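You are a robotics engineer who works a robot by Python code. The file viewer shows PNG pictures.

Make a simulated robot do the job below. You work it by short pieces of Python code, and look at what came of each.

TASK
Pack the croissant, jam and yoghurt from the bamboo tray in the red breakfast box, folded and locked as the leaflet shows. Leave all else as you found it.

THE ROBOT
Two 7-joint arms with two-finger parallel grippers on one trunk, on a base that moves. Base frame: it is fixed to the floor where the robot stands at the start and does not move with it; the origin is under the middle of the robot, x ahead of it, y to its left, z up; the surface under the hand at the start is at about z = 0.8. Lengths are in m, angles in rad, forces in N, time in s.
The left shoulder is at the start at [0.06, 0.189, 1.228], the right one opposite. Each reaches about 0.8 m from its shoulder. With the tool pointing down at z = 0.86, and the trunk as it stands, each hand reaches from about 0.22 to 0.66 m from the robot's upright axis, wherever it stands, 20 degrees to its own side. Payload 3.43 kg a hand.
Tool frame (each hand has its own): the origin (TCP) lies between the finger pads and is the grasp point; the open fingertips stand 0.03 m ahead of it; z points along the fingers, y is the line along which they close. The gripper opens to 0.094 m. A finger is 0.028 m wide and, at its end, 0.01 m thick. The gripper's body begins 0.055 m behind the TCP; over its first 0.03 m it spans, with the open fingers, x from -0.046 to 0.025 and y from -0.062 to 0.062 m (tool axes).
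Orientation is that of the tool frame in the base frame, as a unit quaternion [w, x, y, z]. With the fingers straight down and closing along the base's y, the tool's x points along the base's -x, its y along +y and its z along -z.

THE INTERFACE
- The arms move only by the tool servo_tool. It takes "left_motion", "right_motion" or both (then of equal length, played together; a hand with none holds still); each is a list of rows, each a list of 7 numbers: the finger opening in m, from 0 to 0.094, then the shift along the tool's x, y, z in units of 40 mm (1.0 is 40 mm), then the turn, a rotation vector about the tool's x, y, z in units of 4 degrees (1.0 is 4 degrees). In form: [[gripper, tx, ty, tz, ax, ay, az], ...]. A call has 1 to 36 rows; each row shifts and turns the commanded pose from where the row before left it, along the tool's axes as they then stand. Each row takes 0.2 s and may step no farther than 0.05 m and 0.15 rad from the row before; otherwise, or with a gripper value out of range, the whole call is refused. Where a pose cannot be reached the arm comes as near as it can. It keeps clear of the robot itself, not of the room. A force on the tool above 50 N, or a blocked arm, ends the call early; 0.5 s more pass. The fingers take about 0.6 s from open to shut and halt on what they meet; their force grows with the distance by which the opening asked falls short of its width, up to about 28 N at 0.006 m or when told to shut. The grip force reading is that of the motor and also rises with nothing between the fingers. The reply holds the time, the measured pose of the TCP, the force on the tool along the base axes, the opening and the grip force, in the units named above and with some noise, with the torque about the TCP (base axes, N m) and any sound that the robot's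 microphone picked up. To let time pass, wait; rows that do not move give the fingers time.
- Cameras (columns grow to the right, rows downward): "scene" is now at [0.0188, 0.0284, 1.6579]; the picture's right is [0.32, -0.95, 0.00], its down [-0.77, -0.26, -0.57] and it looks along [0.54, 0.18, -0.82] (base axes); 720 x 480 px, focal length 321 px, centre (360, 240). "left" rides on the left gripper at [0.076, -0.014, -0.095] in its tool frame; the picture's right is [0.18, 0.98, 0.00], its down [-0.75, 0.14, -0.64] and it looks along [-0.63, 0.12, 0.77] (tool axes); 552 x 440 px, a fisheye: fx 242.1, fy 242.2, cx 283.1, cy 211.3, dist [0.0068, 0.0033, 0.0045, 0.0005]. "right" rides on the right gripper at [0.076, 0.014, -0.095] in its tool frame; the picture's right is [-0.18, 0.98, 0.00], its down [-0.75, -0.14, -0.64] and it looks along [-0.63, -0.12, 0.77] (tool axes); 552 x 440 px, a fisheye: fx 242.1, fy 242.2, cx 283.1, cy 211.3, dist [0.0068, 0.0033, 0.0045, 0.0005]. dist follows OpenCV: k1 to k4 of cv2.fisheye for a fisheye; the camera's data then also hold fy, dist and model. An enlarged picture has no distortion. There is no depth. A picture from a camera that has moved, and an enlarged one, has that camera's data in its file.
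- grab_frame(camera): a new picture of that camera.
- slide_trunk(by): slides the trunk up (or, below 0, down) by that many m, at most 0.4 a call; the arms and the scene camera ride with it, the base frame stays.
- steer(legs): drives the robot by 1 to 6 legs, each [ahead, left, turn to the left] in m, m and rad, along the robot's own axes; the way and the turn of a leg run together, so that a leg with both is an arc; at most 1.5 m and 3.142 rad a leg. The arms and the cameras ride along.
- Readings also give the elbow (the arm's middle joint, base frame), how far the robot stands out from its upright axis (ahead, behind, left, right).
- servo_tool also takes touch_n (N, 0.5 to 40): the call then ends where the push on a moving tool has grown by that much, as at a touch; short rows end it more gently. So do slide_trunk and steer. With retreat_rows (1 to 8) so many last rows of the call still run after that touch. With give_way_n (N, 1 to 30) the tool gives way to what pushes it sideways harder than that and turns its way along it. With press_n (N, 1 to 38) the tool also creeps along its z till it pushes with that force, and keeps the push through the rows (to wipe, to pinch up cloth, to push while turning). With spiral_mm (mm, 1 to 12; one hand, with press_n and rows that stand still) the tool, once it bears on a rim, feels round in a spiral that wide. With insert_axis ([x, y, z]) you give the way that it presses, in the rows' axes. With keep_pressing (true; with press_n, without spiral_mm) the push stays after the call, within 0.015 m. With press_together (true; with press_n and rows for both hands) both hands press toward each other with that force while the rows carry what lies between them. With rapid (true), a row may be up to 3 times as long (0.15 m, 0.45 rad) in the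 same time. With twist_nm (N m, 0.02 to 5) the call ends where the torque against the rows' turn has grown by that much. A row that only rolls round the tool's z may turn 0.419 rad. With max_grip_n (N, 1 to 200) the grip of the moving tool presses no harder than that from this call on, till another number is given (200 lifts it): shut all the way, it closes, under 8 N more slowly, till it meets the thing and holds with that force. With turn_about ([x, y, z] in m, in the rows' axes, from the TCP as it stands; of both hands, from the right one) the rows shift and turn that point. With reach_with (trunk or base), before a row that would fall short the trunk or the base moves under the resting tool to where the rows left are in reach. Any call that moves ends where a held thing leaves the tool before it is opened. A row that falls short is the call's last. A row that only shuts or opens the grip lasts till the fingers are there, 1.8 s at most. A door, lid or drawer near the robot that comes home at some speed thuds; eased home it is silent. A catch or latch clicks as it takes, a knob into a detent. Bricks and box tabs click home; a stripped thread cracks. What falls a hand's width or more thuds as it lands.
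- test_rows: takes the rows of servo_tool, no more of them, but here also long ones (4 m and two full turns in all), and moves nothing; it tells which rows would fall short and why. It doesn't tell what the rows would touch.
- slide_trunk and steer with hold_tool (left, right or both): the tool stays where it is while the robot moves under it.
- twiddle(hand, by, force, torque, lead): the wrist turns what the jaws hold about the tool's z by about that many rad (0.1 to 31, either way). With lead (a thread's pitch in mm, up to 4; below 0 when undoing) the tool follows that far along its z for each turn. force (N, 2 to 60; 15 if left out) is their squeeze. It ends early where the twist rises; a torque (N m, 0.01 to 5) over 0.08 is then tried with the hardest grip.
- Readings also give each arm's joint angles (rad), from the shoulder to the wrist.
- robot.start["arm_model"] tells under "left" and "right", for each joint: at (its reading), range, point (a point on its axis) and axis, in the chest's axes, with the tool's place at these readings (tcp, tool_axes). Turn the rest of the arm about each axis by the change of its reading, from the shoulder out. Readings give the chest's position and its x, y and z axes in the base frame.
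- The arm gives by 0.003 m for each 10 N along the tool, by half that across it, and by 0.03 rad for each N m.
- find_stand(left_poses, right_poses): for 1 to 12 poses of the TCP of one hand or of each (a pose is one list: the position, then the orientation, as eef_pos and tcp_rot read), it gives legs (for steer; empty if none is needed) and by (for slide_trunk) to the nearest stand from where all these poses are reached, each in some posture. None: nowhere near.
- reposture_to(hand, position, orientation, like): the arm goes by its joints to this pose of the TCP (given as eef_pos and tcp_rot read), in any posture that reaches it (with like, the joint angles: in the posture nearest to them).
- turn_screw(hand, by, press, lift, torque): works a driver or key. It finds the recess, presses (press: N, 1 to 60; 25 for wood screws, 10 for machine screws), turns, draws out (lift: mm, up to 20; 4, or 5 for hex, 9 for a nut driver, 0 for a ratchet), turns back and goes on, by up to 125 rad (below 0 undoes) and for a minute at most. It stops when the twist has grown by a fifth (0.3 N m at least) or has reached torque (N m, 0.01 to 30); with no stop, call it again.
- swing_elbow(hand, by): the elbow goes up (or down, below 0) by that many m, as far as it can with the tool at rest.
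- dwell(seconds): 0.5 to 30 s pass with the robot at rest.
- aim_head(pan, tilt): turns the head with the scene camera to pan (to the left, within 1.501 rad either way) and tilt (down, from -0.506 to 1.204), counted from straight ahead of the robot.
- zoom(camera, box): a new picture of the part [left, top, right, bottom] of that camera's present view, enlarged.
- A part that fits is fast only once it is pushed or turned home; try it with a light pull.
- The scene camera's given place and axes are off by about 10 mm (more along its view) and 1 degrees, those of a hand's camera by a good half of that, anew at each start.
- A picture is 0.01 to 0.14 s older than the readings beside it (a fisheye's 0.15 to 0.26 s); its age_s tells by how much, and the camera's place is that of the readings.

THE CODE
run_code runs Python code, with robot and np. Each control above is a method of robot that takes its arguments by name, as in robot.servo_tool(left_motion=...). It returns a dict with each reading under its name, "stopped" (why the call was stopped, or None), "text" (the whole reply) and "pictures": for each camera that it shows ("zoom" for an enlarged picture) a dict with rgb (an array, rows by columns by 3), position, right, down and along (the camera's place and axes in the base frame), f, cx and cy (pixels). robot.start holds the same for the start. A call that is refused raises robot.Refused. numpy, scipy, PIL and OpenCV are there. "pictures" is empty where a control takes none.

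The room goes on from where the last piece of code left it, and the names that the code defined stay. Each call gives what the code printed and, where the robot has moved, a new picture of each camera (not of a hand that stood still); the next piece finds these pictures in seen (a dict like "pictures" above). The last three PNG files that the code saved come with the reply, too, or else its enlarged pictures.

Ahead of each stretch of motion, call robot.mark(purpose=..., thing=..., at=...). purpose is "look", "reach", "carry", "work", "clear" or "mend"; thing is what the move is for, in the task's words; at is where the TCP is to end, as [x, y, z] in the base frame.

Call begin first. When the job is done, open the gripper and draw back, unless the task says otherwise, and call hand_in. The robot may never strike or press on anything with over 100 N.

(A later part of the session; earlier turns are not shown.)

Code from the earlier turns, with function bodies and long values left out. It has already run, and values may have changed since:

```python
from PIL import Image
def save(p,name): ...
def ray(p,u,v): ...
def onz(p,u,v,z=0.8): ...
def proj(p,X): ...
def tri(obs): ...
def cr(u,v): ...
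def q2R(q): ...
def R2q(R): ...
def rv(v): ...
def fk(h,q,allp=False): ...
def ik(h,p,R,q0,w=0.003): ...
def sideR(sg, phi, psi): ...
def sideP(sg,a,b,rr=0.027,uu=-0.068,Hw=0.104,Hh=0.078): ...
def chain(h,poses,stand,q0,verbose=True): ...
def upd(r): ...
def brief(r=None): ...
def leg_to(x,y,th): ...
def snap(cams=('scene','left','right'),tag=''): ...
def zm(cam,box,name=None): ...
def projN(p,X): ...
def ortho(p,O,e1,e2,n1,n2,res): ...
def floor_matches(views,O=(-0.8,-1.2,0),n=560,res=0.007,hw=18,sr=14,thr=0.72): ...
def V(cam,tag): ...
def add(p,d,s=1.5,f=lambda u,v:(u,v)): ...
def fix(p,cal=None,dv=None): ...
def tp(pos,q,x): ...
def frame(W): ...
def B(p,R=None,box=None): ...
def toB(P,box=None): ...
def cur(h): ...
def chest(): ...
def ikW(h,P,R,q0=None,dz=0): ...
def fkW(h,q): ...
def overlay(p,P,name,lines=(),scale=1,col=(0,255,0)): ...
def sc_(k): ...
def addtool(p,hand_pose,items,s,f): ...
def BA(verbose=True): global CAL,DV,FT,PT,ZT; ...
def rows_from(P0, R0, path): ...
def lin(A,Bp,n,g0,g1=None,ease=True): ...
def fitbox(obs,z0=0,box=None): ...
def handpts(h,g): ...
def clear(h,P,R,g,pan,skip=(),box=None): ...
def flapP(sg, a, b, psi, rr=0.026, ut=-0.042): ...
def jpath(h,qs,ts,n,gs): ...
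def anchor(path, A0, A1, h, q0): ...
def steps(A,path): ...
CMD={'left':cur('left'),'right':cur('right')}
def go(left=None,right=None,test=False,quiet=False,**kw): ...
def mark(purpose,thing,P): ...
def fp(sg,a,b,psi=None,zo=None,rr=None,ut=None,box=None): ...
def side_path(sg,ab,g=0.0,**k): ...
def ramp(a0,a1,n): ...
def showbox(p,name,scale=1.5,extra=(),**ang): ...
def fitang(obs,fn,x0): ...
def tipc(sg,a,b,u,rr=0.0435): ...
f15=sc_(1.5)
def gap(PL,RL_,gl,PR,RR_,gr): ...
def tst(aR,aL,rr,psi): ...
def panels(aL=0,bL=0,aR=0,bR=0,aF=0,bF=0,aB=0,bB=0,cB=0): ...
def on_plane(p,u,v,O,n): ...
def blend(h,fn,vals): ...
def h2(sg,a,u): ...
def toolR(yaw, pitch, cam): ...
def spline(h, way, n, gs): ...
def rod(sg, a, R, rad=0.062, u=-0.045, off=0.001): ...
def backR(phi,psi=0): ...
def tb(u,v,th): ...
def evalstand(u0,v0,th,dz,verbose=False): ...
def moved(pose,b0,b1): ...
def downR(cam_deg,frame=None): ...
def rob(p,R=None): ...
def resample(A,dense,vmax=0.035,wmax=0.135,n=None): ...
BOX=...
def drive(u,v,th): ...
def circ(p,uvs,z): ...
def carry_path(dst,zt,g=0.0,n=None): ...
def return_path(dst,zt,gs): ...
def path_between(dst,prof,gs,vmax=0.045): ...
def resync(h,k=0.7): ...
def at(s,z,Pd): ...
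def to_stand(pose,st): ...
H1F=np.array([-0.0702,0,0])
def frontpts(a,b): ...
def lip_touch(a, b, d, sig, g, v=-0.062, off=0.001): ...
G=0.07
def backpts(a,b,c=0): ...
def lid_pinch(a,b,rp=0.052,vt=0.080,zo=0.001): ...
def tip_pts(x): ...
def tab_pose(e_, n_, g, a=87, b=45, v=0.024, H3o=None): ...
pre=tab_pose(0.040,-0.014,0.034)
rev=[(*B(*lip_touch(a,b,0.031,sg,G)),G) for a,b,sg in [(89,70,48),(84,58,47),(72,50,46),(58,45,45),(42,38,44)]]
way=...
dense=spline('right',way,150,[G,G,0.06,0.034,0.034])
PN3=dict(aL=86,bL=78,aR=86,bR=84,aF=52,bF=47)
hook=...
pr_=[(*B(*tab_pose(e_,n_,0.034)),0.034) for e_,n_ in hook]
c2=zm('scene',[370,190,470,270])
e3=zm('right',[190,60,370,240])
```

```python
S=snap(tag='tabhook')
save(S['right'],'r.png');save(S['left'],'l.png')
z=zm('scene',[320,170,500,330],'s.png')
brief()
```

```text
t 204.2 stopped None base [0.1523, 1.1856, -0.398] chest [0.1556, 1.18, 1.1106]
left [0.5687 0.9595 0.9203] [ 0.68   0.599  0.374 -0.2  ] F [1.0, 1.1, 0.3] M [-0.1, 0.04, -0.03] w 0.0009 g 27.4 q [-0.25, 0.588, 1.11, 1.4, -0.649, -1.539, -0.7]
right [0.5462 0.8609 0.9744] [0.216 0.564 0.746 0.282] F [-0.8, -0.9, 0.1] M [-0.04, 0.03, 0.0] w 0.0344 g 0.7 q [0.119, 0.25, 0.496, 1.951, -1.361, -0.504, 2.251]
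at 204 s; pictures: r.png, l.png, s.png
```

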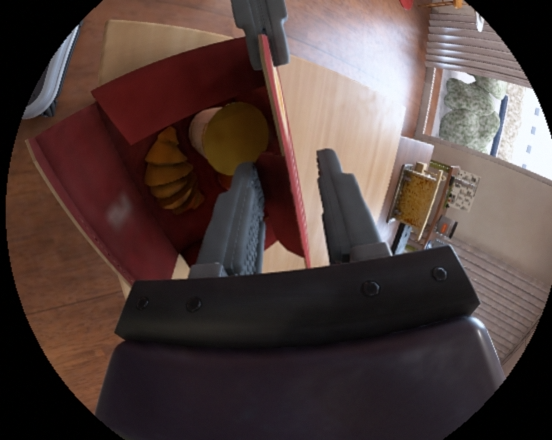

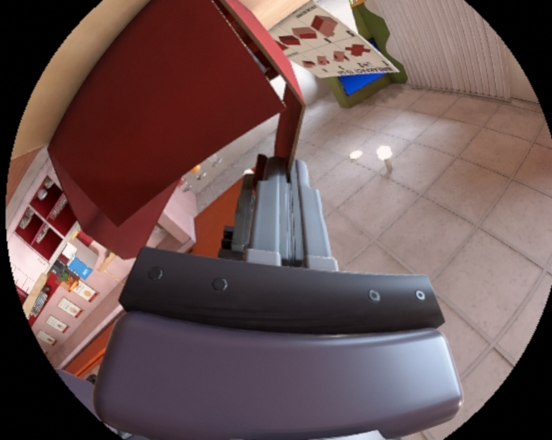

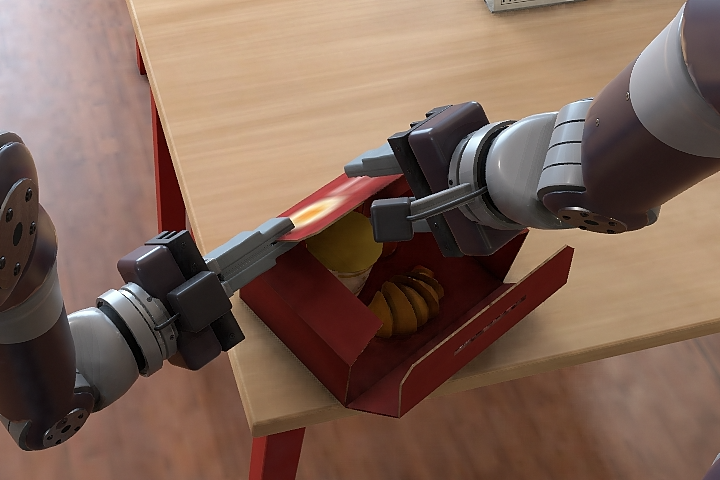

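```python
z=zm('right',[190,130,390,290],'rz.png')
H2,H3,e,et=backpts(87,45,135)
pts=[B(H3+[0,v,0]) for v in(0.1007,0.04,0.024,0,-0.04)]+[B(H3+et*0.0236+[0,v,0]) for v in(0.04,0.024,0.0,-0.04)]
overlay(z,pts,'rz2.png')
print(toB(cur('right')[0]),toB(CMD['right'][0]),tab_pose(-0.0145,0.0138,0.034)[0])
```

```text
[-0.0095  0.0248  0.1741] [-0.0086  0.024   0.1746] [-0.0086  0.024   0.1746]
at 204 s; pictures: rz.png, rz2.png
```

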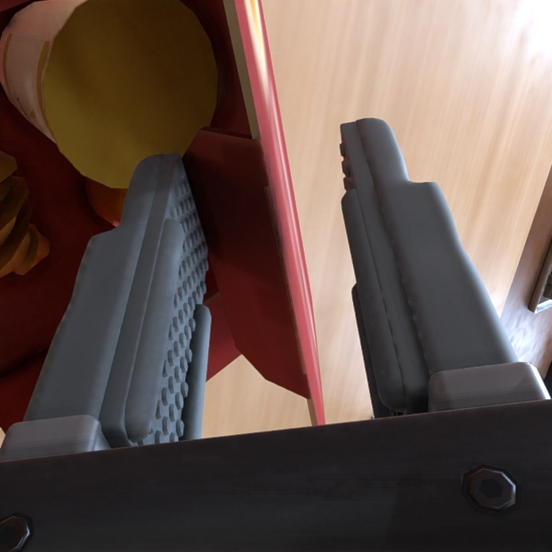

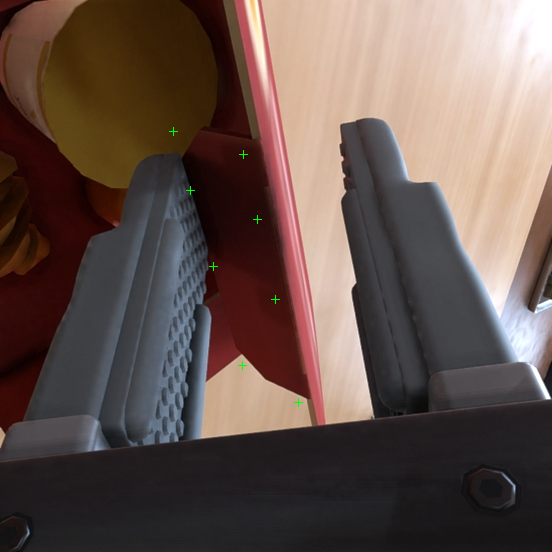

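```python
way=[(-0.0160,0.0110,0.029),(-0.0178,0.0083,0.023),(-0.0195,0.0058,0.017),(-0.021,0.004,0.012),(-0.022,0.0028,0.0075)]
path=[(*B(*tab_pose(e_,n_,g_)),g_) for e_,n_,g_ in way]
path+= [path[-1]]*2
mark('work','tab of the red breakfast box',path[-1][0])
r=go(right=path)
z=zm('right',[190,130,390,290],'rz.png')
```

```text
t 205.9 stopped None base [0.1523, 1.1856, -0.398] chest [0.1554, 1.1799, 1.1106]
left [0.5684 0.9594 0.9204] [ 0.678  0.6    0.374 -0.201] F [0.1, 0.4, 1.8] M [-0.1, 0.08, 0.0] w 0.0009 g 27.6 q [-0.251, 0.586, 1.11, 1.4, -0.648, -1.539, -0.698]
right [0.5491 0.8607 0.9681] [0.217 0.563 0.744 0.286] F [-0.1, -0.1, -0.7] M [0.0, 0.03, 0.0] w 0.007 g 0.4 q [0.117, 0.265, 0.513, 1.932, -1.332, -0.513, 2.222]
right err mm [-1.4 -0.5  0.3] deg [-0.02 -0.1  -0.07]
MSG ["right joints allow a turn about the tool's z of: [0.873, -5.934]"]
at 206 s; pictures: scene, right, rz.png
```

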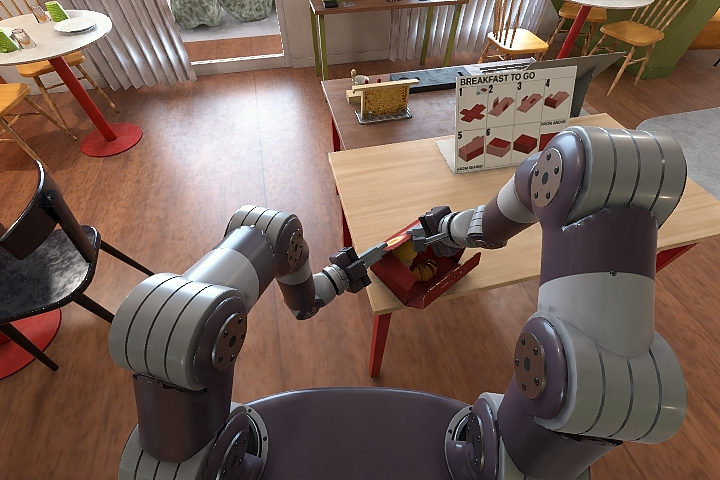

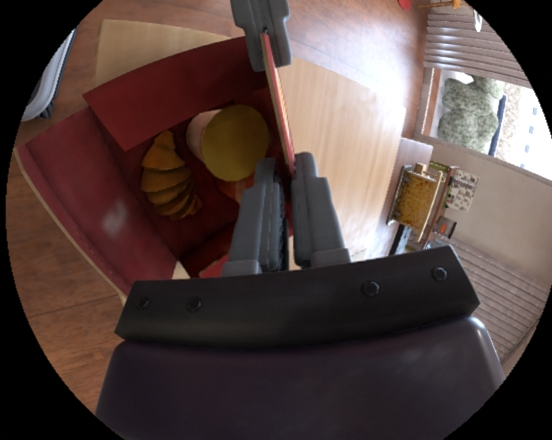

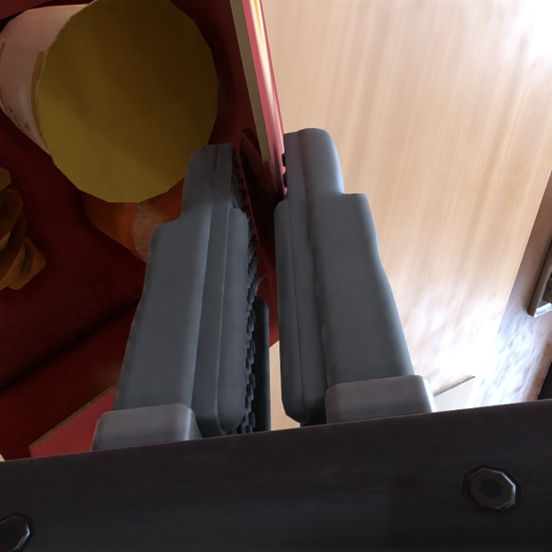

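```python
upd(robot.dwell(seconds=5.0))
way=[(-0.019,0.007,0.016),(-0.013,0.013,0.028),(-0.004,0.017,0.036),(0.006,0.018,0.038),(0.012,0.018,0.038)]
path=[(*B(*tab_pose(e_,n_,g_)),g_) for e_,n_,g_ in way]
mark('clear','tab of the red breakfast box',path[-1][0])
r=go(right=path,max_grip_n=200)
z=zm('right',[190,100,390,260],'rz.png')
H2,H3,e,et=backpts(87,45,90)
pts=[B(H3+[0,v,0]) for v in(0.1007,0.04,0,-0.04)]+[B(H3+et*0.0236+[0,v,0]) for v in(0.04,0.0,-0.04)]
overlay(z,pts,'rz2.png');ZT=z
print([(k,np.round(j['range'],2)) for k,j in enumerate(robot.start['arm_model']['left']['joints'])] if 'joints' in robot.start['arm_model']['left'] else robot.start['arm_model']['left'].keys())
```

```text
t 212.8 stopped None base [0.1523, 1.1856, -0.398] chest [0.1552, 1.1801, 1.1106]
left [0.5687 0.9592 0.9201] [ 0.68   0.599  0.375 -0.197] F [-0.2, 0.5, 1.8] M [-0.06, 0.05, 0.03] w 0.0009 g 27.6 q [-0.253, 0.588, 1.11, 1.398, -0.642, -1.539, -0.703]
right [0.5268 0.8558 0.9924] [0.217 0.563 0.745 0.285] F [-0.3, 0.6, 0.5] M [0.01, 0.02, 0.01] w 0.0434 g 0.1 q [0.168, 0.194, 0.454, 2.032, -1.44, -0.527, 2.292]
right err mm [-1.8  0.7 -0.7] deg [-0.14 -0.01 -0.03]
MSG ["right joints allow a turn about the tool's z of: [0.698, -5.76]"]
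dict_keys(['at', 'range', 'point', 'axis', 'slides', 'tcp', 'tool_axes'])
at 213 s; pictures: scene, right, rz.png, rz2.png
```

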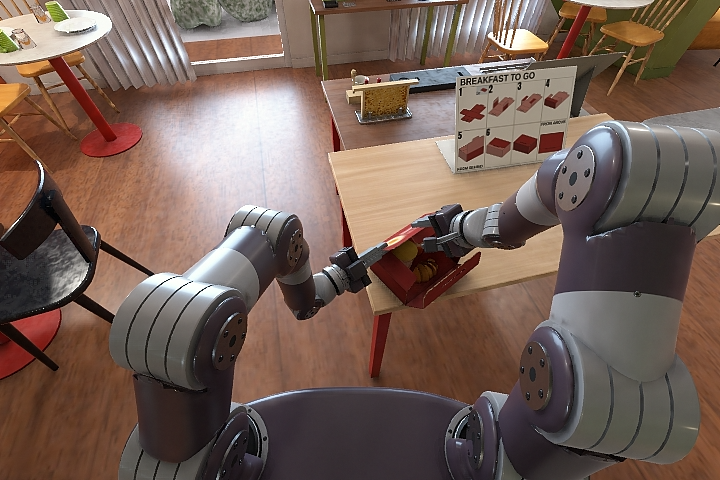

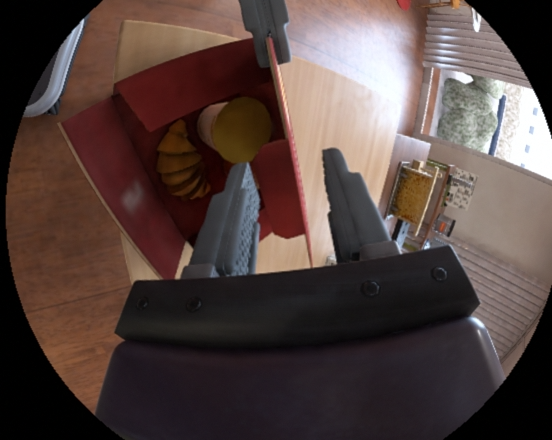

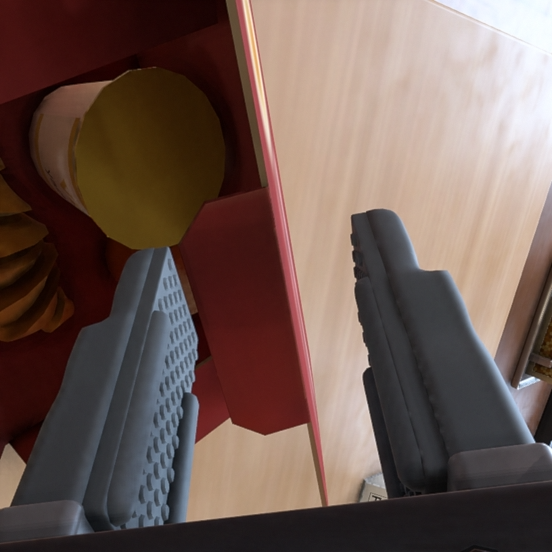

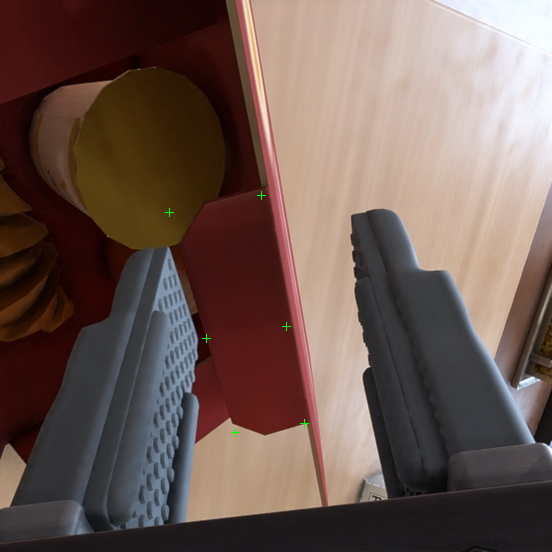

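```python
z=zm('right',[240,130,330,250],'rz.png');ZT2=z
print(z['rgb'].shape)
def fn(x):
    c,du,dv,dz,l1,ch=x
    H2,H3,e,et=backpts(87,45,c);o=H3+[du,dv,dz]
    return [o+[0,.04,0],o+et*l1+[0,.04,0],o+et*.0236+[0,.04-ch,0],o+[0,-.04,0],o+et*l1+[0,-.04,0],o+et*.0236+[0,-.04+ch,0]]
obs=[(ZT,268,186),(ZT,205,203),(ZT,180,245),(ZT,309,423),(ZT,264,435),(ZT,232,421)]
fitang(obs,fn,[90,0,0,0,.015,.008])
print(np.round(robot.start['arm_model']['left']['range'],2));print(np.round(robot.start['arm_model']['right']['range'],2))
```

```text
(552, 552, 3)
[80.3015 -0.0011  0.0035  0.004   0.0152  0.0091] [-1.1  0.6 -0.3 -0.8  0.2  0.2  0.7  0.   0.1 -0.4  0.8  0.3]
[[-2.25  2.25]
 [-0.31  2.71]
 [-0.45  1.66]
 [ 0.03  2.57]
 [-2.86  2.86]
 [-2.01  0.96]
 [-3.    3.  ]]
[[-2.25  2.25]
 [-0.31  2.71]
 [-0.45  1.66]
 [ 0.03  2.57]
 [-2.86  2.86]
 [-2.01  0.96]
 [-3.    3.  ]]
at 213 s; pictures: rz.png
```

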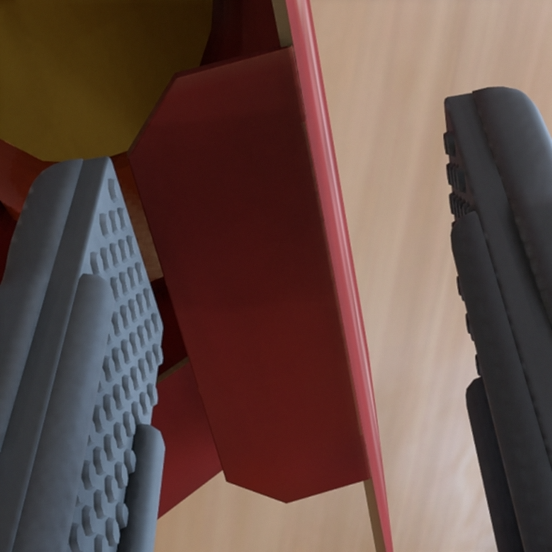

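```python
def fn(x):
    c,du,dv,dz,l1,ch,tp,yw=x
    H2,H3,e,et=backpts(87,45,c);o=H3+[du,dv,dz];Rz=rv([0,0,yw])
    return [o+Rz@q for q in [np.array([0,.04,0])+et*.001,et*l1+[0,.04-tp,0],et*.0236+[0,.04-ch,0],np.array([0,-.04,0])+et*.001,et*l1+[0,-.04+tp,0],et*.0236+[0,-.04+ch,0]]]
obs=[(ZT2,293,46),(ZT2,175,74),(ZT2,129,152),(ZT2,366,481),(ZT2,286,502),(ZT2,226,482)]
fitang(obs,fn,[90,0,0,0,.015,.008,0,0])
zs=zm('scene',[380,210,460,270],'s.png');ZS=zs
zl=zm('left',[200,100,340,220],'lz.png')
```

```text
[79.651  -0.0015  0.0043  0.0053  0.0155  0.0089  0.0002 -0.0034] [-6.3 -1.3  1.4  0.4  3.6 -1.3 -0.3  2.6 -1.4  1.8  3.3 -1.4]
at 213 s; pictures: s.png, lz.png
```

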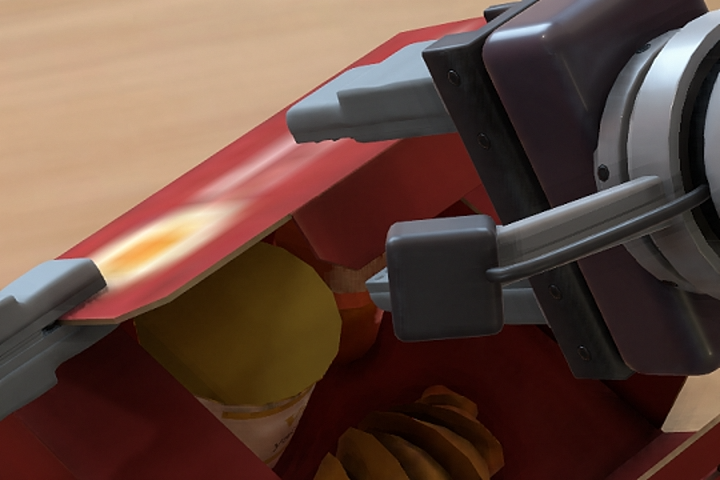

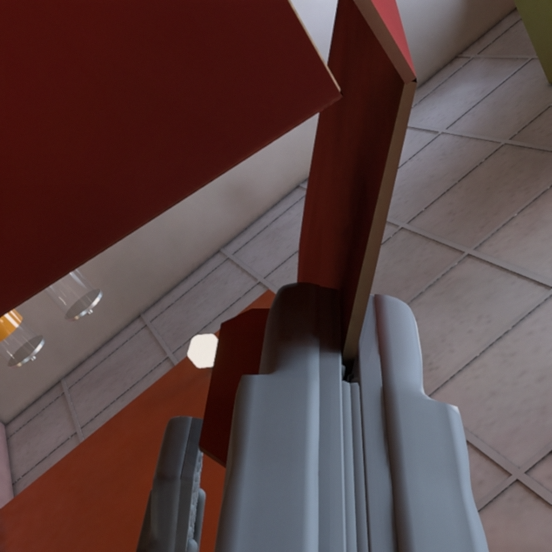

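```python
ZL=zl
def fn(x):
    a,b,c,du,dv,s1,s2,s3,s4=x
    H2,H3,e,et=backpts(a,b,c);o=H3+[du,dv,0]
    P=lambda l,v:o+et*l+[0,v,0]
    q=fix(ZS);so=BOX['R'].T@(q['right']*s1+q['down']*s2)
    q=fix(ZL);lo=BOX['R'].T@(q['right']*s3+q['down']*s4)
    return [P(.001,.04),P(.0155,.04),P(.0236,.031),P(.001,-.04),P(.0155,-.04),P(.0236,-.031),
            P(0,.04)+so,P(.0155,.04)+so,P(.0236,.031)+so,P(0,.089)+so,P(0,.1007)-e*.012+so,
            P(.0236,-.031)+lo,P(.0155,-.04)+lo,P(.0236,.031)+lo,H2+[du,dv+.1007,0]+lo]
obs=[(ZT2,293,46),(ZT2,175,74),(ZT2,129,152),(ZT2,366,481),(ZT2,286,502),(ZT2,226,482),
     (ZS,293,212),(ZS,308,248),(ZS,335,265),(ZS,172,297),(ZS,115,322),(ZL,222,323),(ZL,248,308),(ZL,200,447),(ZL,410,81)]
x=fitang(obs,fn,[87,45,85,0,0,0,0,0,0])
```

```text
[90.0004 40.6653 81.9284  0.0028  0.002  -0.0016 -0.0006  0.001   0.0015] [ -9.7   5.2   1.3   3.7   5.5   1.4  -3.6  -4.1  -2.5  -5.3   2.9  -9.8
  -5.9  -1.6   6.8   8.4  16.5  -0.1 -10.8  -1.8  -6.2  -4.7   3.1   0.7
   4.8   1.8   4.1  -1.4  -4.7  -0.3]
at 213 s; pictures: none, as the robot has not moved
```

```python
SIG=35;GF=0.034;DC=0.0215
def corners(P,R,g):
    up=1 if R[2,1]>0 else -1
    return P+R@[0,up*g/2,.03],P+R@[0,up*(g/2+.0105),.03],P+R@[0,-up*g/2,.03]
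for a,b in[(50,47),(70,51),(84,57),(85,75),(84,93),(90,90)]:
    P,R=lip_touch(a,b,DC,SIG,GF);c=corners(P,R,GF);H,e,n=frontpts(a,b)
    wn=np.array([-np.sin(np.radians(a)),0,-np.cos(np.radians(a))])
    print(a,b,P.round(4),'d pad',((c[0]-H)@e).round(4),'d far',((c[1]-H)@e).round(4),'lower off wall',((c[2]-H1F)@wn).round(4))
pre=lip_touch(50,47,DC,SIG,GF,off=0.014)
way=[B([-0.085,0.0,0.195],toolR(0,44,'L')),B([-0.155,-0.045,0.15],toolR(0,38,'L')),B(pre[0]+[-0.008,0,0.02],pre[1]),B(*pre)]
dense=spline('right',way,40,[0.038,GF])
p1=resample(CMD['right'],dense,vmax=0.03)
PNn=dict(PN3,aF=50,aB=90,bB=41,cB=82)
for P,R,g in p1: print(toB(P).round(3),clear('right',P,R,g,panels(**PNn)),round(gap(*CMD['left'],0.001,P,R,g),3))
seq=[(50,47),(60,49),(70,51),(79,54),(84,58),(85,66),(85,75),(85,83)]
p2=[(*B(*lip_touch(a,b,DC,SIG,GF)),GF) for a,b in seq]
t=go(right=p1+p2,test=True)
```

```text
50 47 [-0.1582 -0.062   0.0802] d pad 0.0169 d far 0.0261 lower off wall 0.0246
70 51 [-0.1242 -0.062   0.091 ] d pad 0.0163 d far 0.0267 lower off wall 0.0163
84 57 [-0.1005 -0.062   0.0916] d pad 0.0165 d far 0.0265 lower off wall 0.0091
85 75 [-0.0955 -0.062   0.0874] d pad 0.0172 d far 0.0258 lower off wall 0.0055
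84 93 [-0.0944 -0.062   0.0824] d pad 0.0183 d far 0.0247 lower off wall 0.004
90 90 [-0.086  -0.062   0.0819] d pad 0.0185 d far 0.0245 lower off wall 0.001
[-0.042  0.019  0.194] B2:16 B1:23 L1:72 0.082
[-0.069  0.008  0.195] B2:38 B1:40 F1:57 0.104
[-0.096 -0.006  0.194] F1:42 B2:53 B1:60 0.127
[-0.119 -0.021  0.183] F1:27 B2:65 B1:78 0.146
[-0.14  -0.034  0.166] F1:24 F0:68 B2:78 0.164
[-0.158 -0.047  0.146] F1:30 F0:57 R1:85 0.182
[-0.173 -0.058  0.123] F1:24 F0:51 R1:84 0.199
[-0.178 -0.062  0.095] F1:23 F0:41 table:59 0.207
[-0.171 -0.062  0.082] F1:15 F0:26 table:45 0.203
every row is in reach
at 213 s; pictures: scene
```

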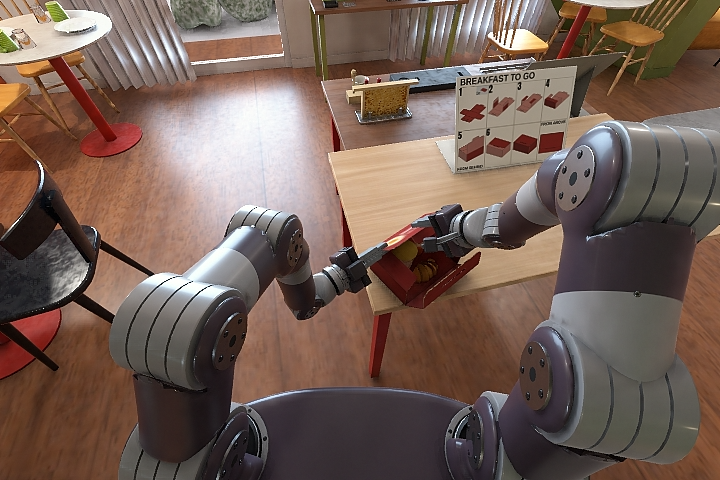

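```python
GF=0.032
pre=lip_touch(50,47,DC,SIG,GF,off=0.014)
way=[B([-0.085,0.0,0.195],toolR(0,44,'L')),B([-0.155,-0.045,0.15],toolR(0,38,'L')),B(pre[0]+[-0.006,0,0.02],pre[1]),B(*pre)]
p1=resample(CMD['right'],spline('right',way,40,[0.038,GF]),vmax=0.03)
mark('reach','front wall and lip of the red breakfast box',p1[-1][0])
r=go(right=p1)
S=snap(('right',),tag='prefront2');showbox(S['right'],'r.png',**PNn)
z=zm('scene',[320,170,500,330]);ZS=z;showbox(z,'s.png',**PNn)
```

```text
t 215.0 stopped None base [0.1523, 1.1857, -0.398] chest [0.155, 1.1794, 1.1106]
left [0.5686 0.9591 0.9201] [ 0.68   0.599  0.375 -0.197] F [-0.4, 0.8, 1.8] M [-0.09, 0.05, -0.03] w 0.0009 g 28.0 q [-0.251, 0.588, 1.112, 1.398, -0.644, -1.539, -0.703]
right [0.4124 0.732  0.881 ] [0.279 0.535 0.706 0.371] F [0.1, -0.7, 0.8] M [0.0, -0.01, -0.03] w 0.0325 g 0.1 q [0.805, 0.585, 0.644, 1.787, -1.569, -0.96, 1.724]
right err mm [-2.5 -1.5 -1.8] deg [ 0.25 -0.25 -0.04]
MSG ["right joints allow a turn about the tool's z of: [1.222, -5.061]"]
at 215 s; pictures: scene, right, r.png, s.png
```

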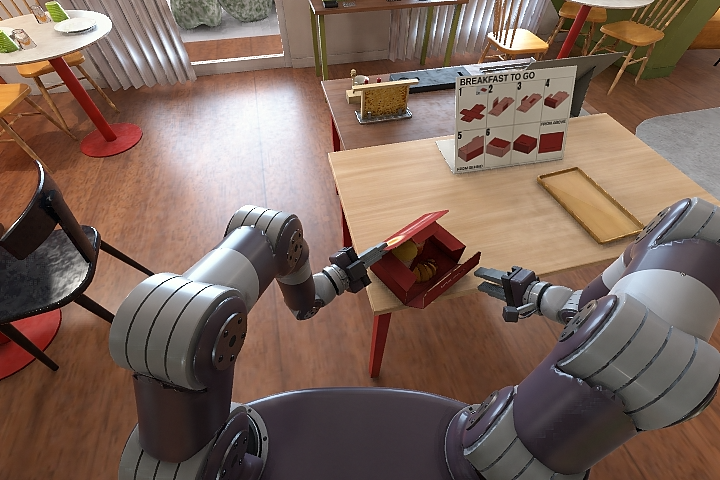

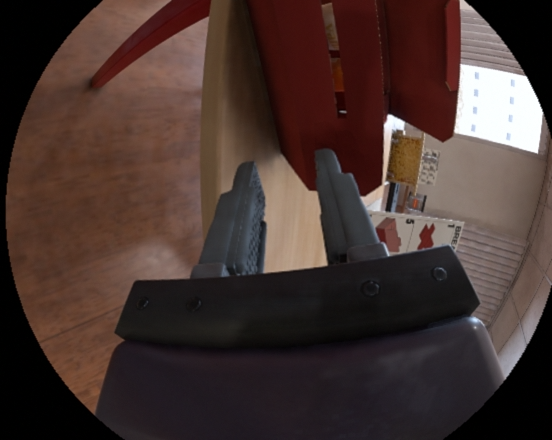

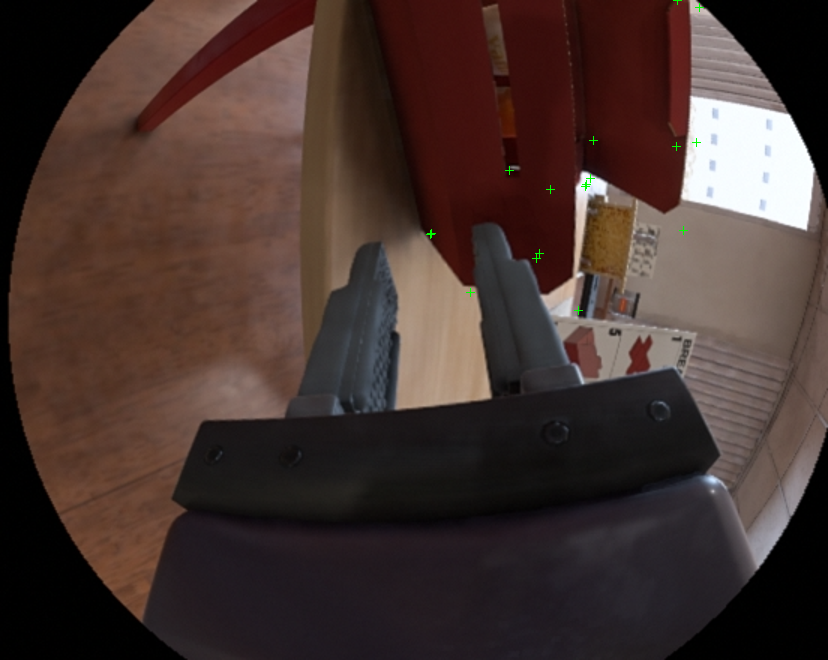

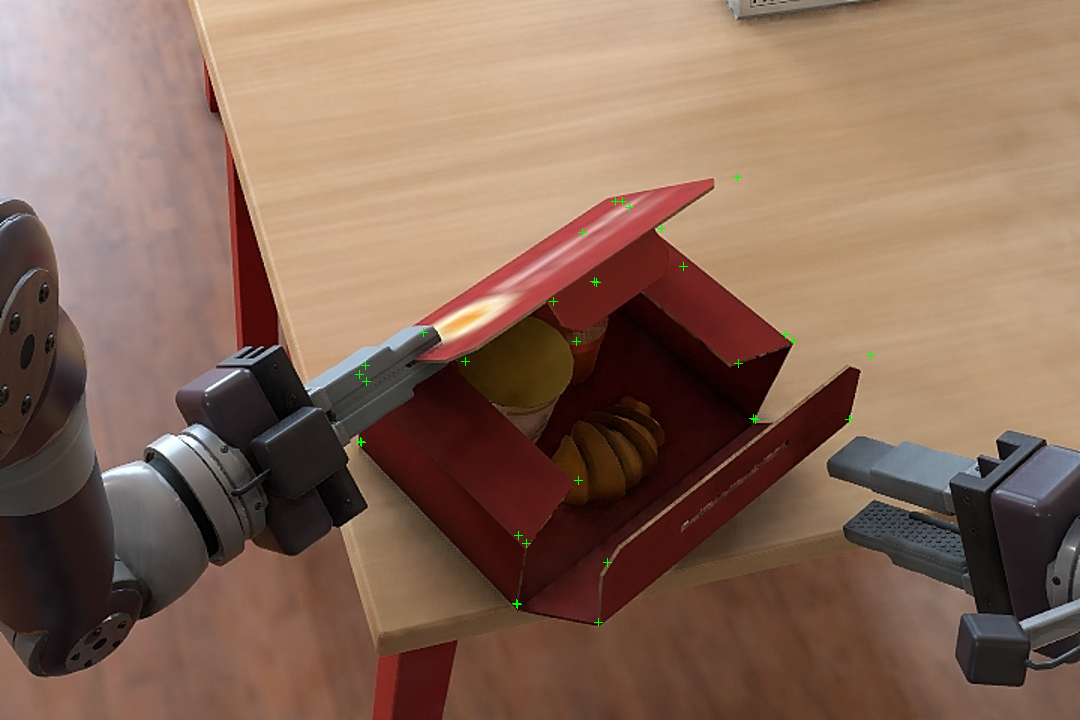

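```python
seq=[(50,47),(58,48.5),(66,50),(73,52),(79,54.5),(83,59),(85,65),(85,72),(85,79),(85,85)]
p2=[(*B(*lip_touch(a,b,DC,SIG,GF)),GF) for a,b in seq]
mark('work','front wall and lip of the red breakfast box',p2[-1][0])
r=go(right=p2+[p2[-1]]*2)
PNn.update(aF=85,bF=85,bL=88,bR=88)
S=snap(('right',),tag='front2');showbox(S['right'],'r.png',**PNn)
z=zm('scene',[320,170,500,330]);ZS=z;showbox(z,'s.png',**PNn)
```

```text
t 217.6 stopped None base [0.1523, 1.1856, -0.398] chest [0.1546, 1.1799, 1.1101]
left [0.5686 0.9589 0.9202] [ 0.68   0.599  0.375 -0.197] F [-0.6, -0.4, 1.8] M [-0.05, 0.08, 0.03] w 0.0009 g 27.5 q [-0.253, 0.588, 1.11, 1.398, -0.642, -1.538, -0.703]
right [0.4863 0.7538 0.8853] [0.281 0.534 0.706 0.371] F [0.2, 1.4, 4.7] M [0.1, -0.16, 0.01] w 0.0333 g 2.0 q [0.569, 0.599, 0.625, 1.738, -1.37, -0.922, 1.784]
right err mm [-2.9 -0.7 -0.4] deg [ 0.1  -0.46 -0.04]
MSG ["right joints allow a turn about the tool's z of: [1.222, -5.236]"]
at 218 s; pictures: scene, right, r.png, s.png
```

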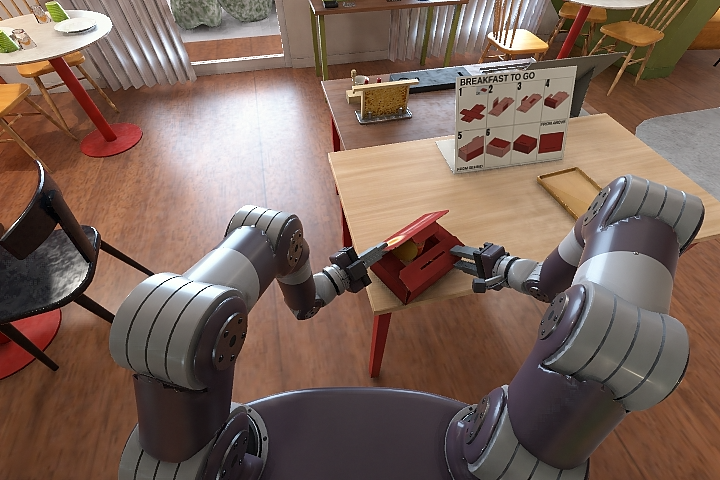

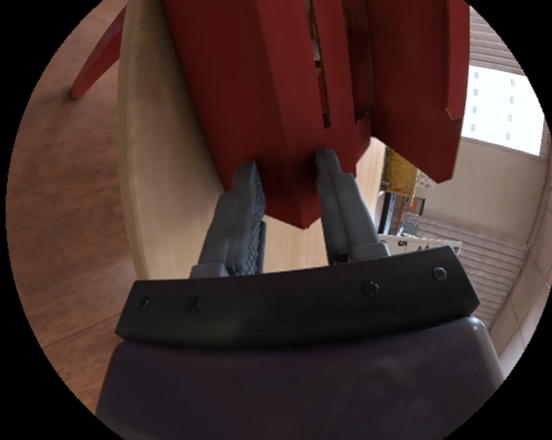

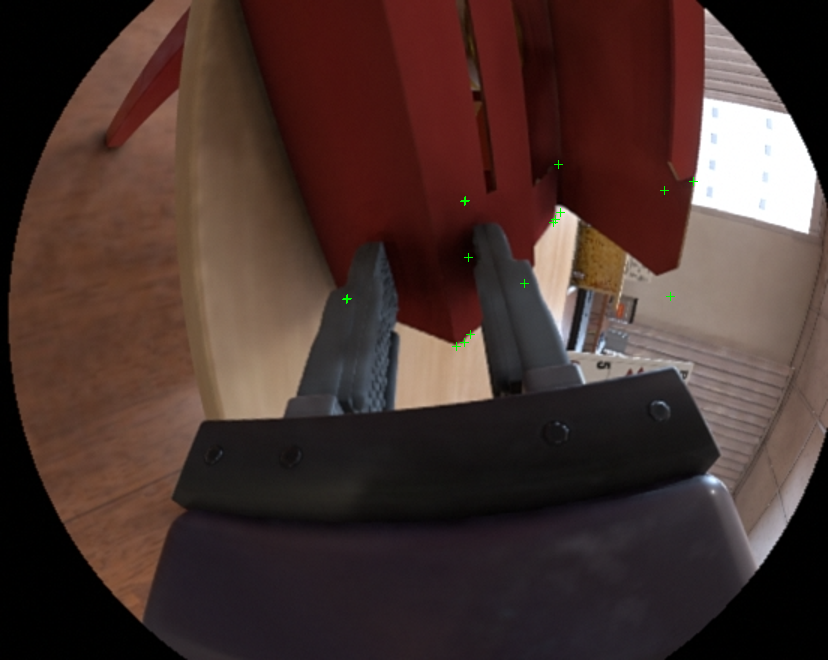

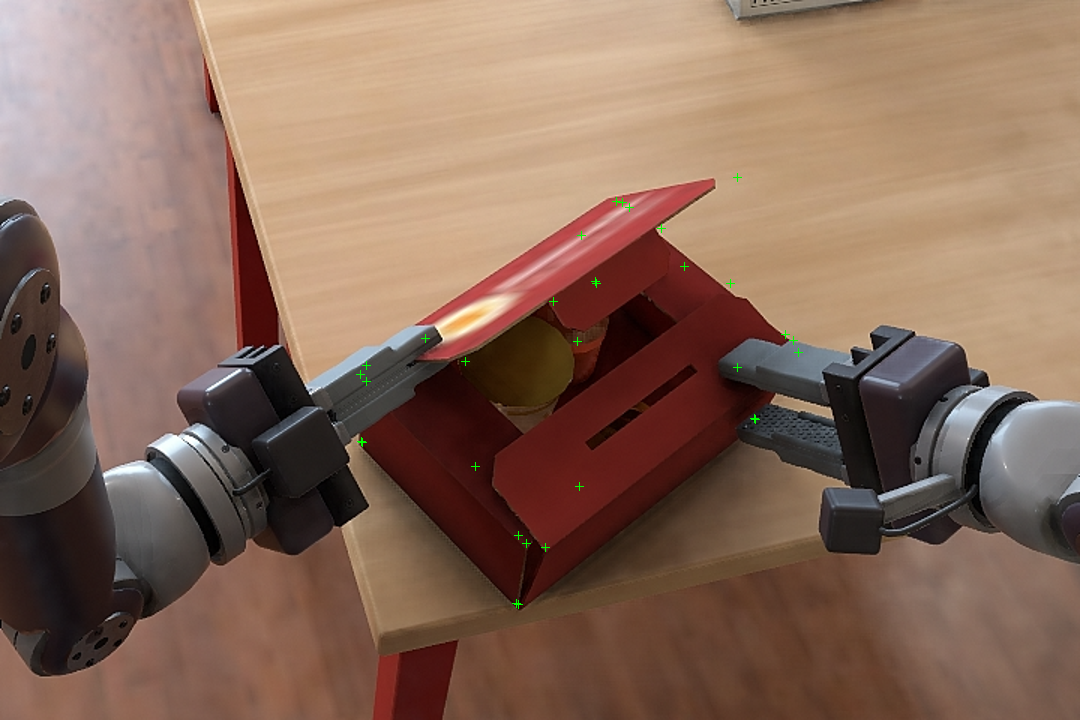

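```python
def fr(x):
    H,e,n=frontpts(x[0],x[1])
    return [H+[0,.1007,0],H+e*.0437+[0,.1007,0],H+e*.0555+[0,.089,0],H+e*.0555+[0,-.089,0],H+e*.0437+[0,-.1007,0],
            H+e*.027+[0,.042,0],H+e*.033+[0,.042,0],H+e*.027+[0,-.042,0],H+e*.033+[0,-.042,0]]
px=[(542,545),(493,485),(496,454),(728,294),(746,298),(591,450),(584,442),(697,371),(691,365)]
x=fitang([(ZS,*f15(*p)) for p in px],fr,[85,80])
Pm,Rm=cur('right');Pb=toB(Pm);Rb=BOX['R'].T@Rm
c=corners(Pb,Rb,0.0333);H,e,n=frontpts(*x)
print('pad',c[0].round(4),'d',(c[0]-H)@e,'n',(c[0]-H)@n,'lower',c[2].round(4))
print('left',toB(cur('left')[0]),(BOX['R'].T@cur('left')[1]).round(3))
zr=zm('right',[230,60,430,260],'rz.png')
```

```text
[84.7951 82.6232] [ 3.3  2.6 -0.1 -1.  -0.8  0.4 -5.2 -0.9  1.1 -0.   1.1 -0.5  0.9 -0.8
  1.1 -0.2  0.2 -1.6]
pad [-0.0622 -0.0619  0.0818] d 0.015685495028165804 n 0.001085379848338822 lower [-0.081  -0.0619  0.0543]
left [0.0388 0.113  0.1199] [[ 0.666  0.746  0.001]
 [-0.     0.002 -1.   ]
 [-0.746  0.666  0.002]]
at 218 s; pictures: rz.png
```

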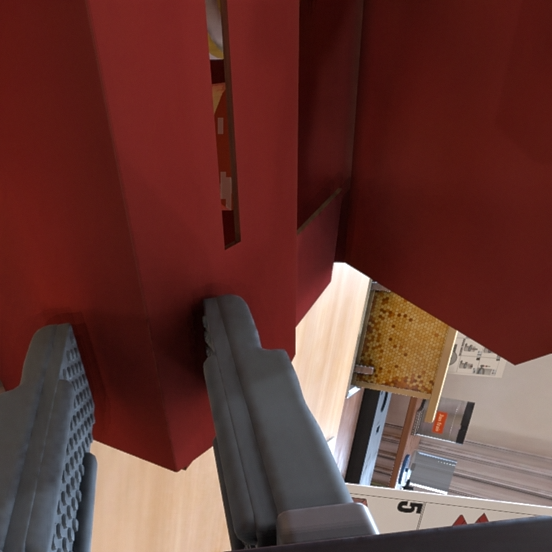

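```python
OFFB=np.array([0.0015,0.001,0.0])
def lid_push(a,phi,r_,kap,g,vc=0.080,off=0.001,lead=0):
    H2,_,e,_=backpts(a,phi-a);n=np.array([e[2],0,-e[0]])
    R0=backR(phi+lead);k=np.radians(kap);x,y,z=R0.T
    R=np.c_[x,y*np.cos(k)+z*np.sin(k),z*np.cos(k)-y*np.sin(k)]
    C=H2+OFFB+e*r_+n*(off+0.014*abs(np.sin(np.radians(lead))));C[1]=vc+OFFB[1]
    return C-R@[0,g/2,.03],R
print(lid_push(89,131,0.053,0,0.002)[0],toB(CMD['left'][0]))
keys=[(89,131.5,0.054,4,0.010),(89.5,132,0.058,11,0.022),(90,133,0.063,18,0.033),(90,134.5,0.068,25,0.042),(90,136,0.073,31,0.049),(90,138.5,0.077,37,0.053),
      (90,142,0.079,42,0.055),(90,147,0.080,45,0.055),(90,152,0.080,45,0.055),(90,157,0.080,45,0.055),(90,161,0.080,45,0.055),(90,163,0.080,45,0.055)]
pl=[(*B(*lid_push(*k)),k[4]) for k in keys]
fin=[(*B(*lid_push(90,ph,0.08,45,0.055)),0.055) for ph in(168,174,180)]
q=None
for (P,R,g),ph in zip(pl+fin,[k[1] for k in keys]+[168,174,180]):
    pan=panels(**dict(PNn,aB=90,bB=ph-90));pan.pop('B1')
    print(toB(P).round(3),clear('left',P,R,g,pan),round(gap(P,R,g,*CMD['right'],GF),3),ikW('left',P,R))
t=go(left=pl+fin,test=True)
```

```text
[0.0369 0.111  0.1193] [0.0381 0.1121 0.1197]
[0.034 0.111 0.118] L1:18 L0:18 B0:38 0.149 (array([-0.2307,  0.5758,  1.0821,  1.4148, -0.7191, -1.4741, -0.6764]), np.float64(9.168379447947712e-06))
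[0.029 0.113 0.12 ] L1:13 L0:16 F1:33 0.147 (array([-0.2009,  0.541 ,  1.0373,  1.4528, -0.8504, -1.371 , -0.6391]), np.float64(2.0144713703427336e-05))
[0.023 0.115 0.122] L1:11 L0:14 F1:22 0.15 (array([-0.1813,  0.5079,  0.9894,  1.4854, -0.9805, -1.2694, -0.5896]), np.float64(3.746366831348207e-05))
[0.019 0.117 0.124] L1:9 L0:10 F1:14 0.151 (array([-0.1694,  0.481 ,  0.9354,  1.5096, -1.1156, -1.1702, -0.5244]), np.float64(5.557148834602212e-05))
[0.015 0.119 0.127] L0:10 L1:10 F1:14 0.15 (array([-0.1683,  0.4618,  0.8842,  1.5284, -1.235 , -1.0904, -0.4538]), np.float64(7.241676254848233e-05))
[0.011 0.121 0.129] L0:15 L1:15 F1:18 0.149 (array([-0.1773,  0.4476,  0.8287,  1.5432, -1.3554, -1.0081, -0.3804]), np.float64(9.132200341818439e-05))
[0.008 0.122 0.128] L0:17 L1:17 F1:20 0.145 (array([-0.1968,  0.4373,  0.7811,  1.558 , -1.4484, -0.9276, -0.3303]), np.float64(0.00010930855209082391))
[0.005 0.122 0.125] L0:16 L1:16 F1:20 0.14 (array([-0.2299,  0.42  ,  0.7539,  1.5874, -1.4664, -0.8398, -0.3521]), np.float64(0.00012050001206165545))
[0.001 0.122 0.119] L1:14 L0:14 F1:20 0.136 (array([-0.263 ,  0.3961,  0.7666,  1.6195, -1.38  , -0.7745, -0.4685]), np.float64(0.00011382377952638577))
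[-0.002  0.122  0.113] L1:14 L0:14 F1:20 0.133 (array([-0.2978,  0.3728,  0.7874,  1.6424, -1.2767, -0.7146, -0.5975]), np.float64(0.00010285573078596877))
[-0.004  0.122  0.108] L0:14 L1:14 F1:22 0.131 (array([-0.3266,  0.3536,  0.8112,  1.6528, -1.1816, -0.6716, -0.7102]), np.float64(9.111578605875702e-05))
[-0.005  0.122  0.105] L0:14 L1:15 F1:21 0.13 (array([-0.3413,  0.3438,  0.8257,  1.6552, -1.1299, -0.652 , -0.7697]), np.float64(8.46932331892973e-05))
[-0.007  0.122  0.099] F1:13 L0:15 L1:15 0.128 (array([-0.3788,  0.3192,  0.8684,  1.6535, -0.9887, -0.6092, -0.9284]), np.float64(7.080441378916371e-05))
[-0.009  0.122  0.09 ] F1:3 L1:8 L0:16 0.126 (array([-0.4245,  0.2934,  0.925 ,  1.6415, -0.7969, -0.5728, -1.1382]), np.float64(7.409852184910801e-05))
[-0.01   0.122  0.082] F1:1 L1:2 L0:16 0.126 (array([-0.4703,  0.2845,  0.9671,  1.6327, -0.5827, -0.5608, -1.3692]), np.float64(0.00010653876098950996))
every row is in reach
at 218 s; pictures: scene
```

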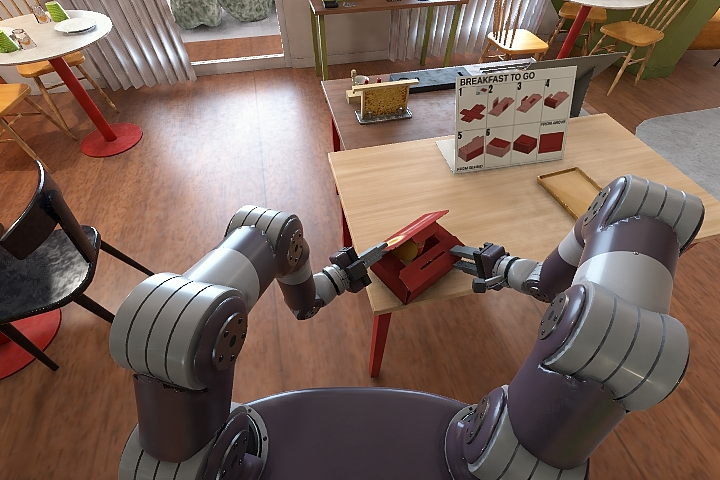

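```python
Pc,Rc=CMD['right']
pr=lin((Pc,Rc),(Pc+BOX['R']@np.array([0.0005,0,-0.003]),Rc),4,GF)
mark('work','lid of the red breakfast box',pl[-1][0])
r=go(left=pl+[pl[-1]]*2,right=pr)
PNn.update(aF=85,bF=92,bL=90,bR=90,aB=90,bB=73,cB=82)
S=snap(('right',),tag='lid163');showbox(S['right'],'r.png',**PNn)
z=zm('scene',[340,200,490,320],'s.png');ZS=z
zr=zm('right',[230,0,430,200],'rz.png');ZR=zr
```

```text
t 220.7 stopped None base [0.1523, 1.1856, -0.398] chest [0.1544, 1.18, 1.11]
left [0.5235 0.9558 0.9046] [ 0.394  0.897  0.183 -0.081] F [-0.5, -0.4, 2.0] M [-0.07, -0.1, -0.04] w 0.0554 g 1.0 q [-0.351, 0.253, 0.977, 1.552, -1.162, -0.628, -0.712]
right [0.487  0.7534 0.8833] [0.281 0.534 0.706 0.371] F [-0.1, 1.0, 4.9] M [0.07, -0.18, 0.08] w 0.0333 g 2.4 q [0.567, 0.609, 0.625, 1.73, -1.365, -0.923, 1.78]
left err mm [-0.2  0.6 -1. ] deg [ 0.01 -0.17  0.23]
right err mm [-2.6 -1.2  0.6] deg [ 0.1  -0.46 -0.04]
MSG ["left joints allow a turn about the tool's z of: [2.793, -3.84]", "right joints allow a turn about the tool's z of: [1.222, -5.236]"]
at 221 s; pictures: scene, left, r.png, s.png, rz.png
```

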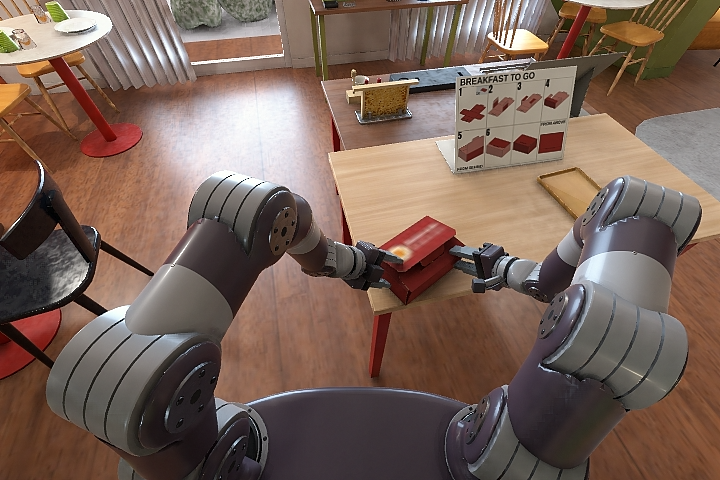

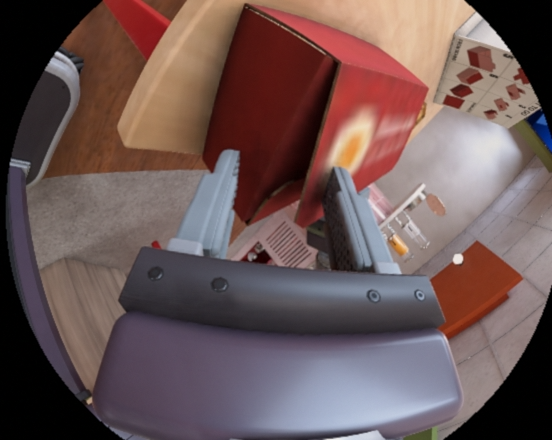

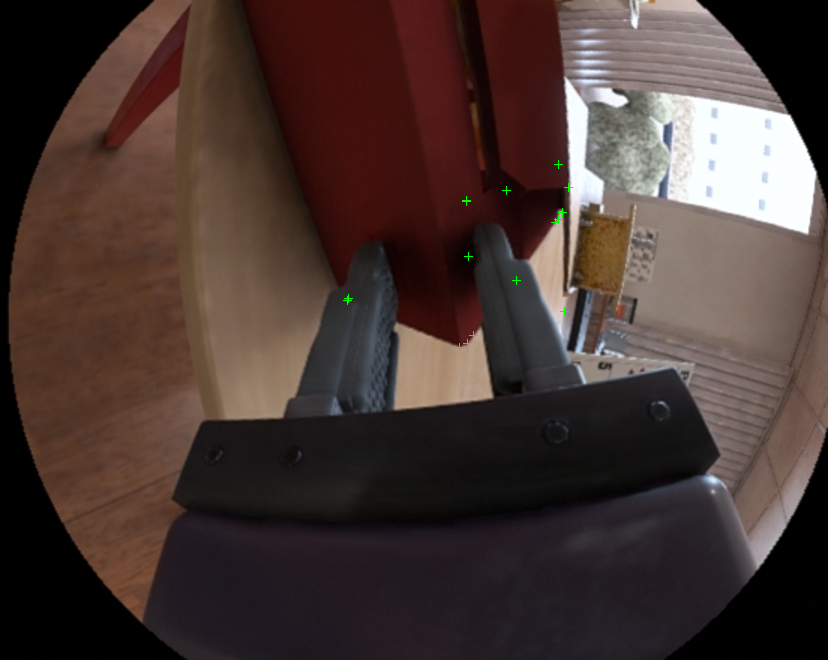

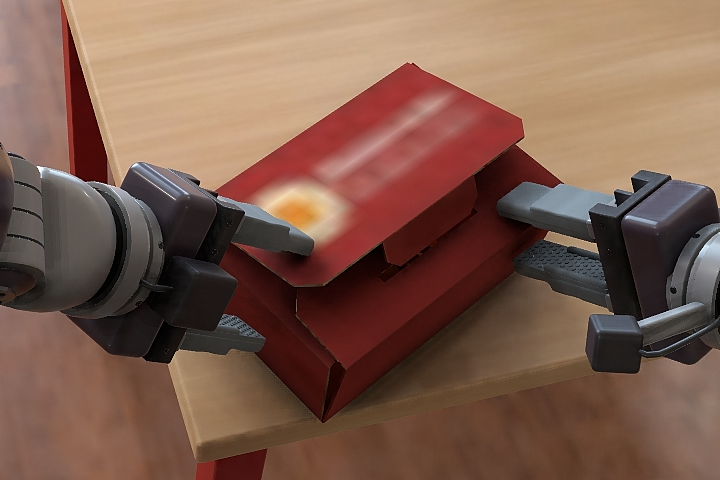

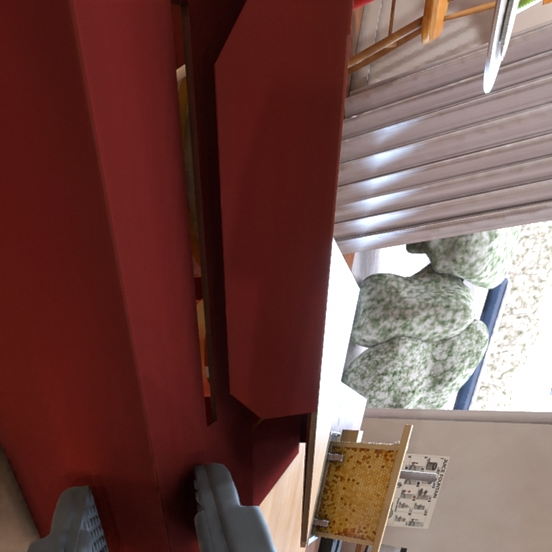

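```python
ZS=zm('scene',[410,240,455,275]);ZR=zm('right',[290,70,380,160])
def br(p,name,gam=0.6,k=1):
    a=np.asarray(p['rgb']).astype(float)/255;im=Image.fromarray((a**gam*255).astype(np.uint8));im.save(name)
br(ZS,'s.png');br(ZR,'rz.png')
ZR2=zm('right',[280,0,370,90]);br(ZR2,'rz2.png')
```

```text
at 221 s; pictures: s.png, rz.png, rz2.png
```

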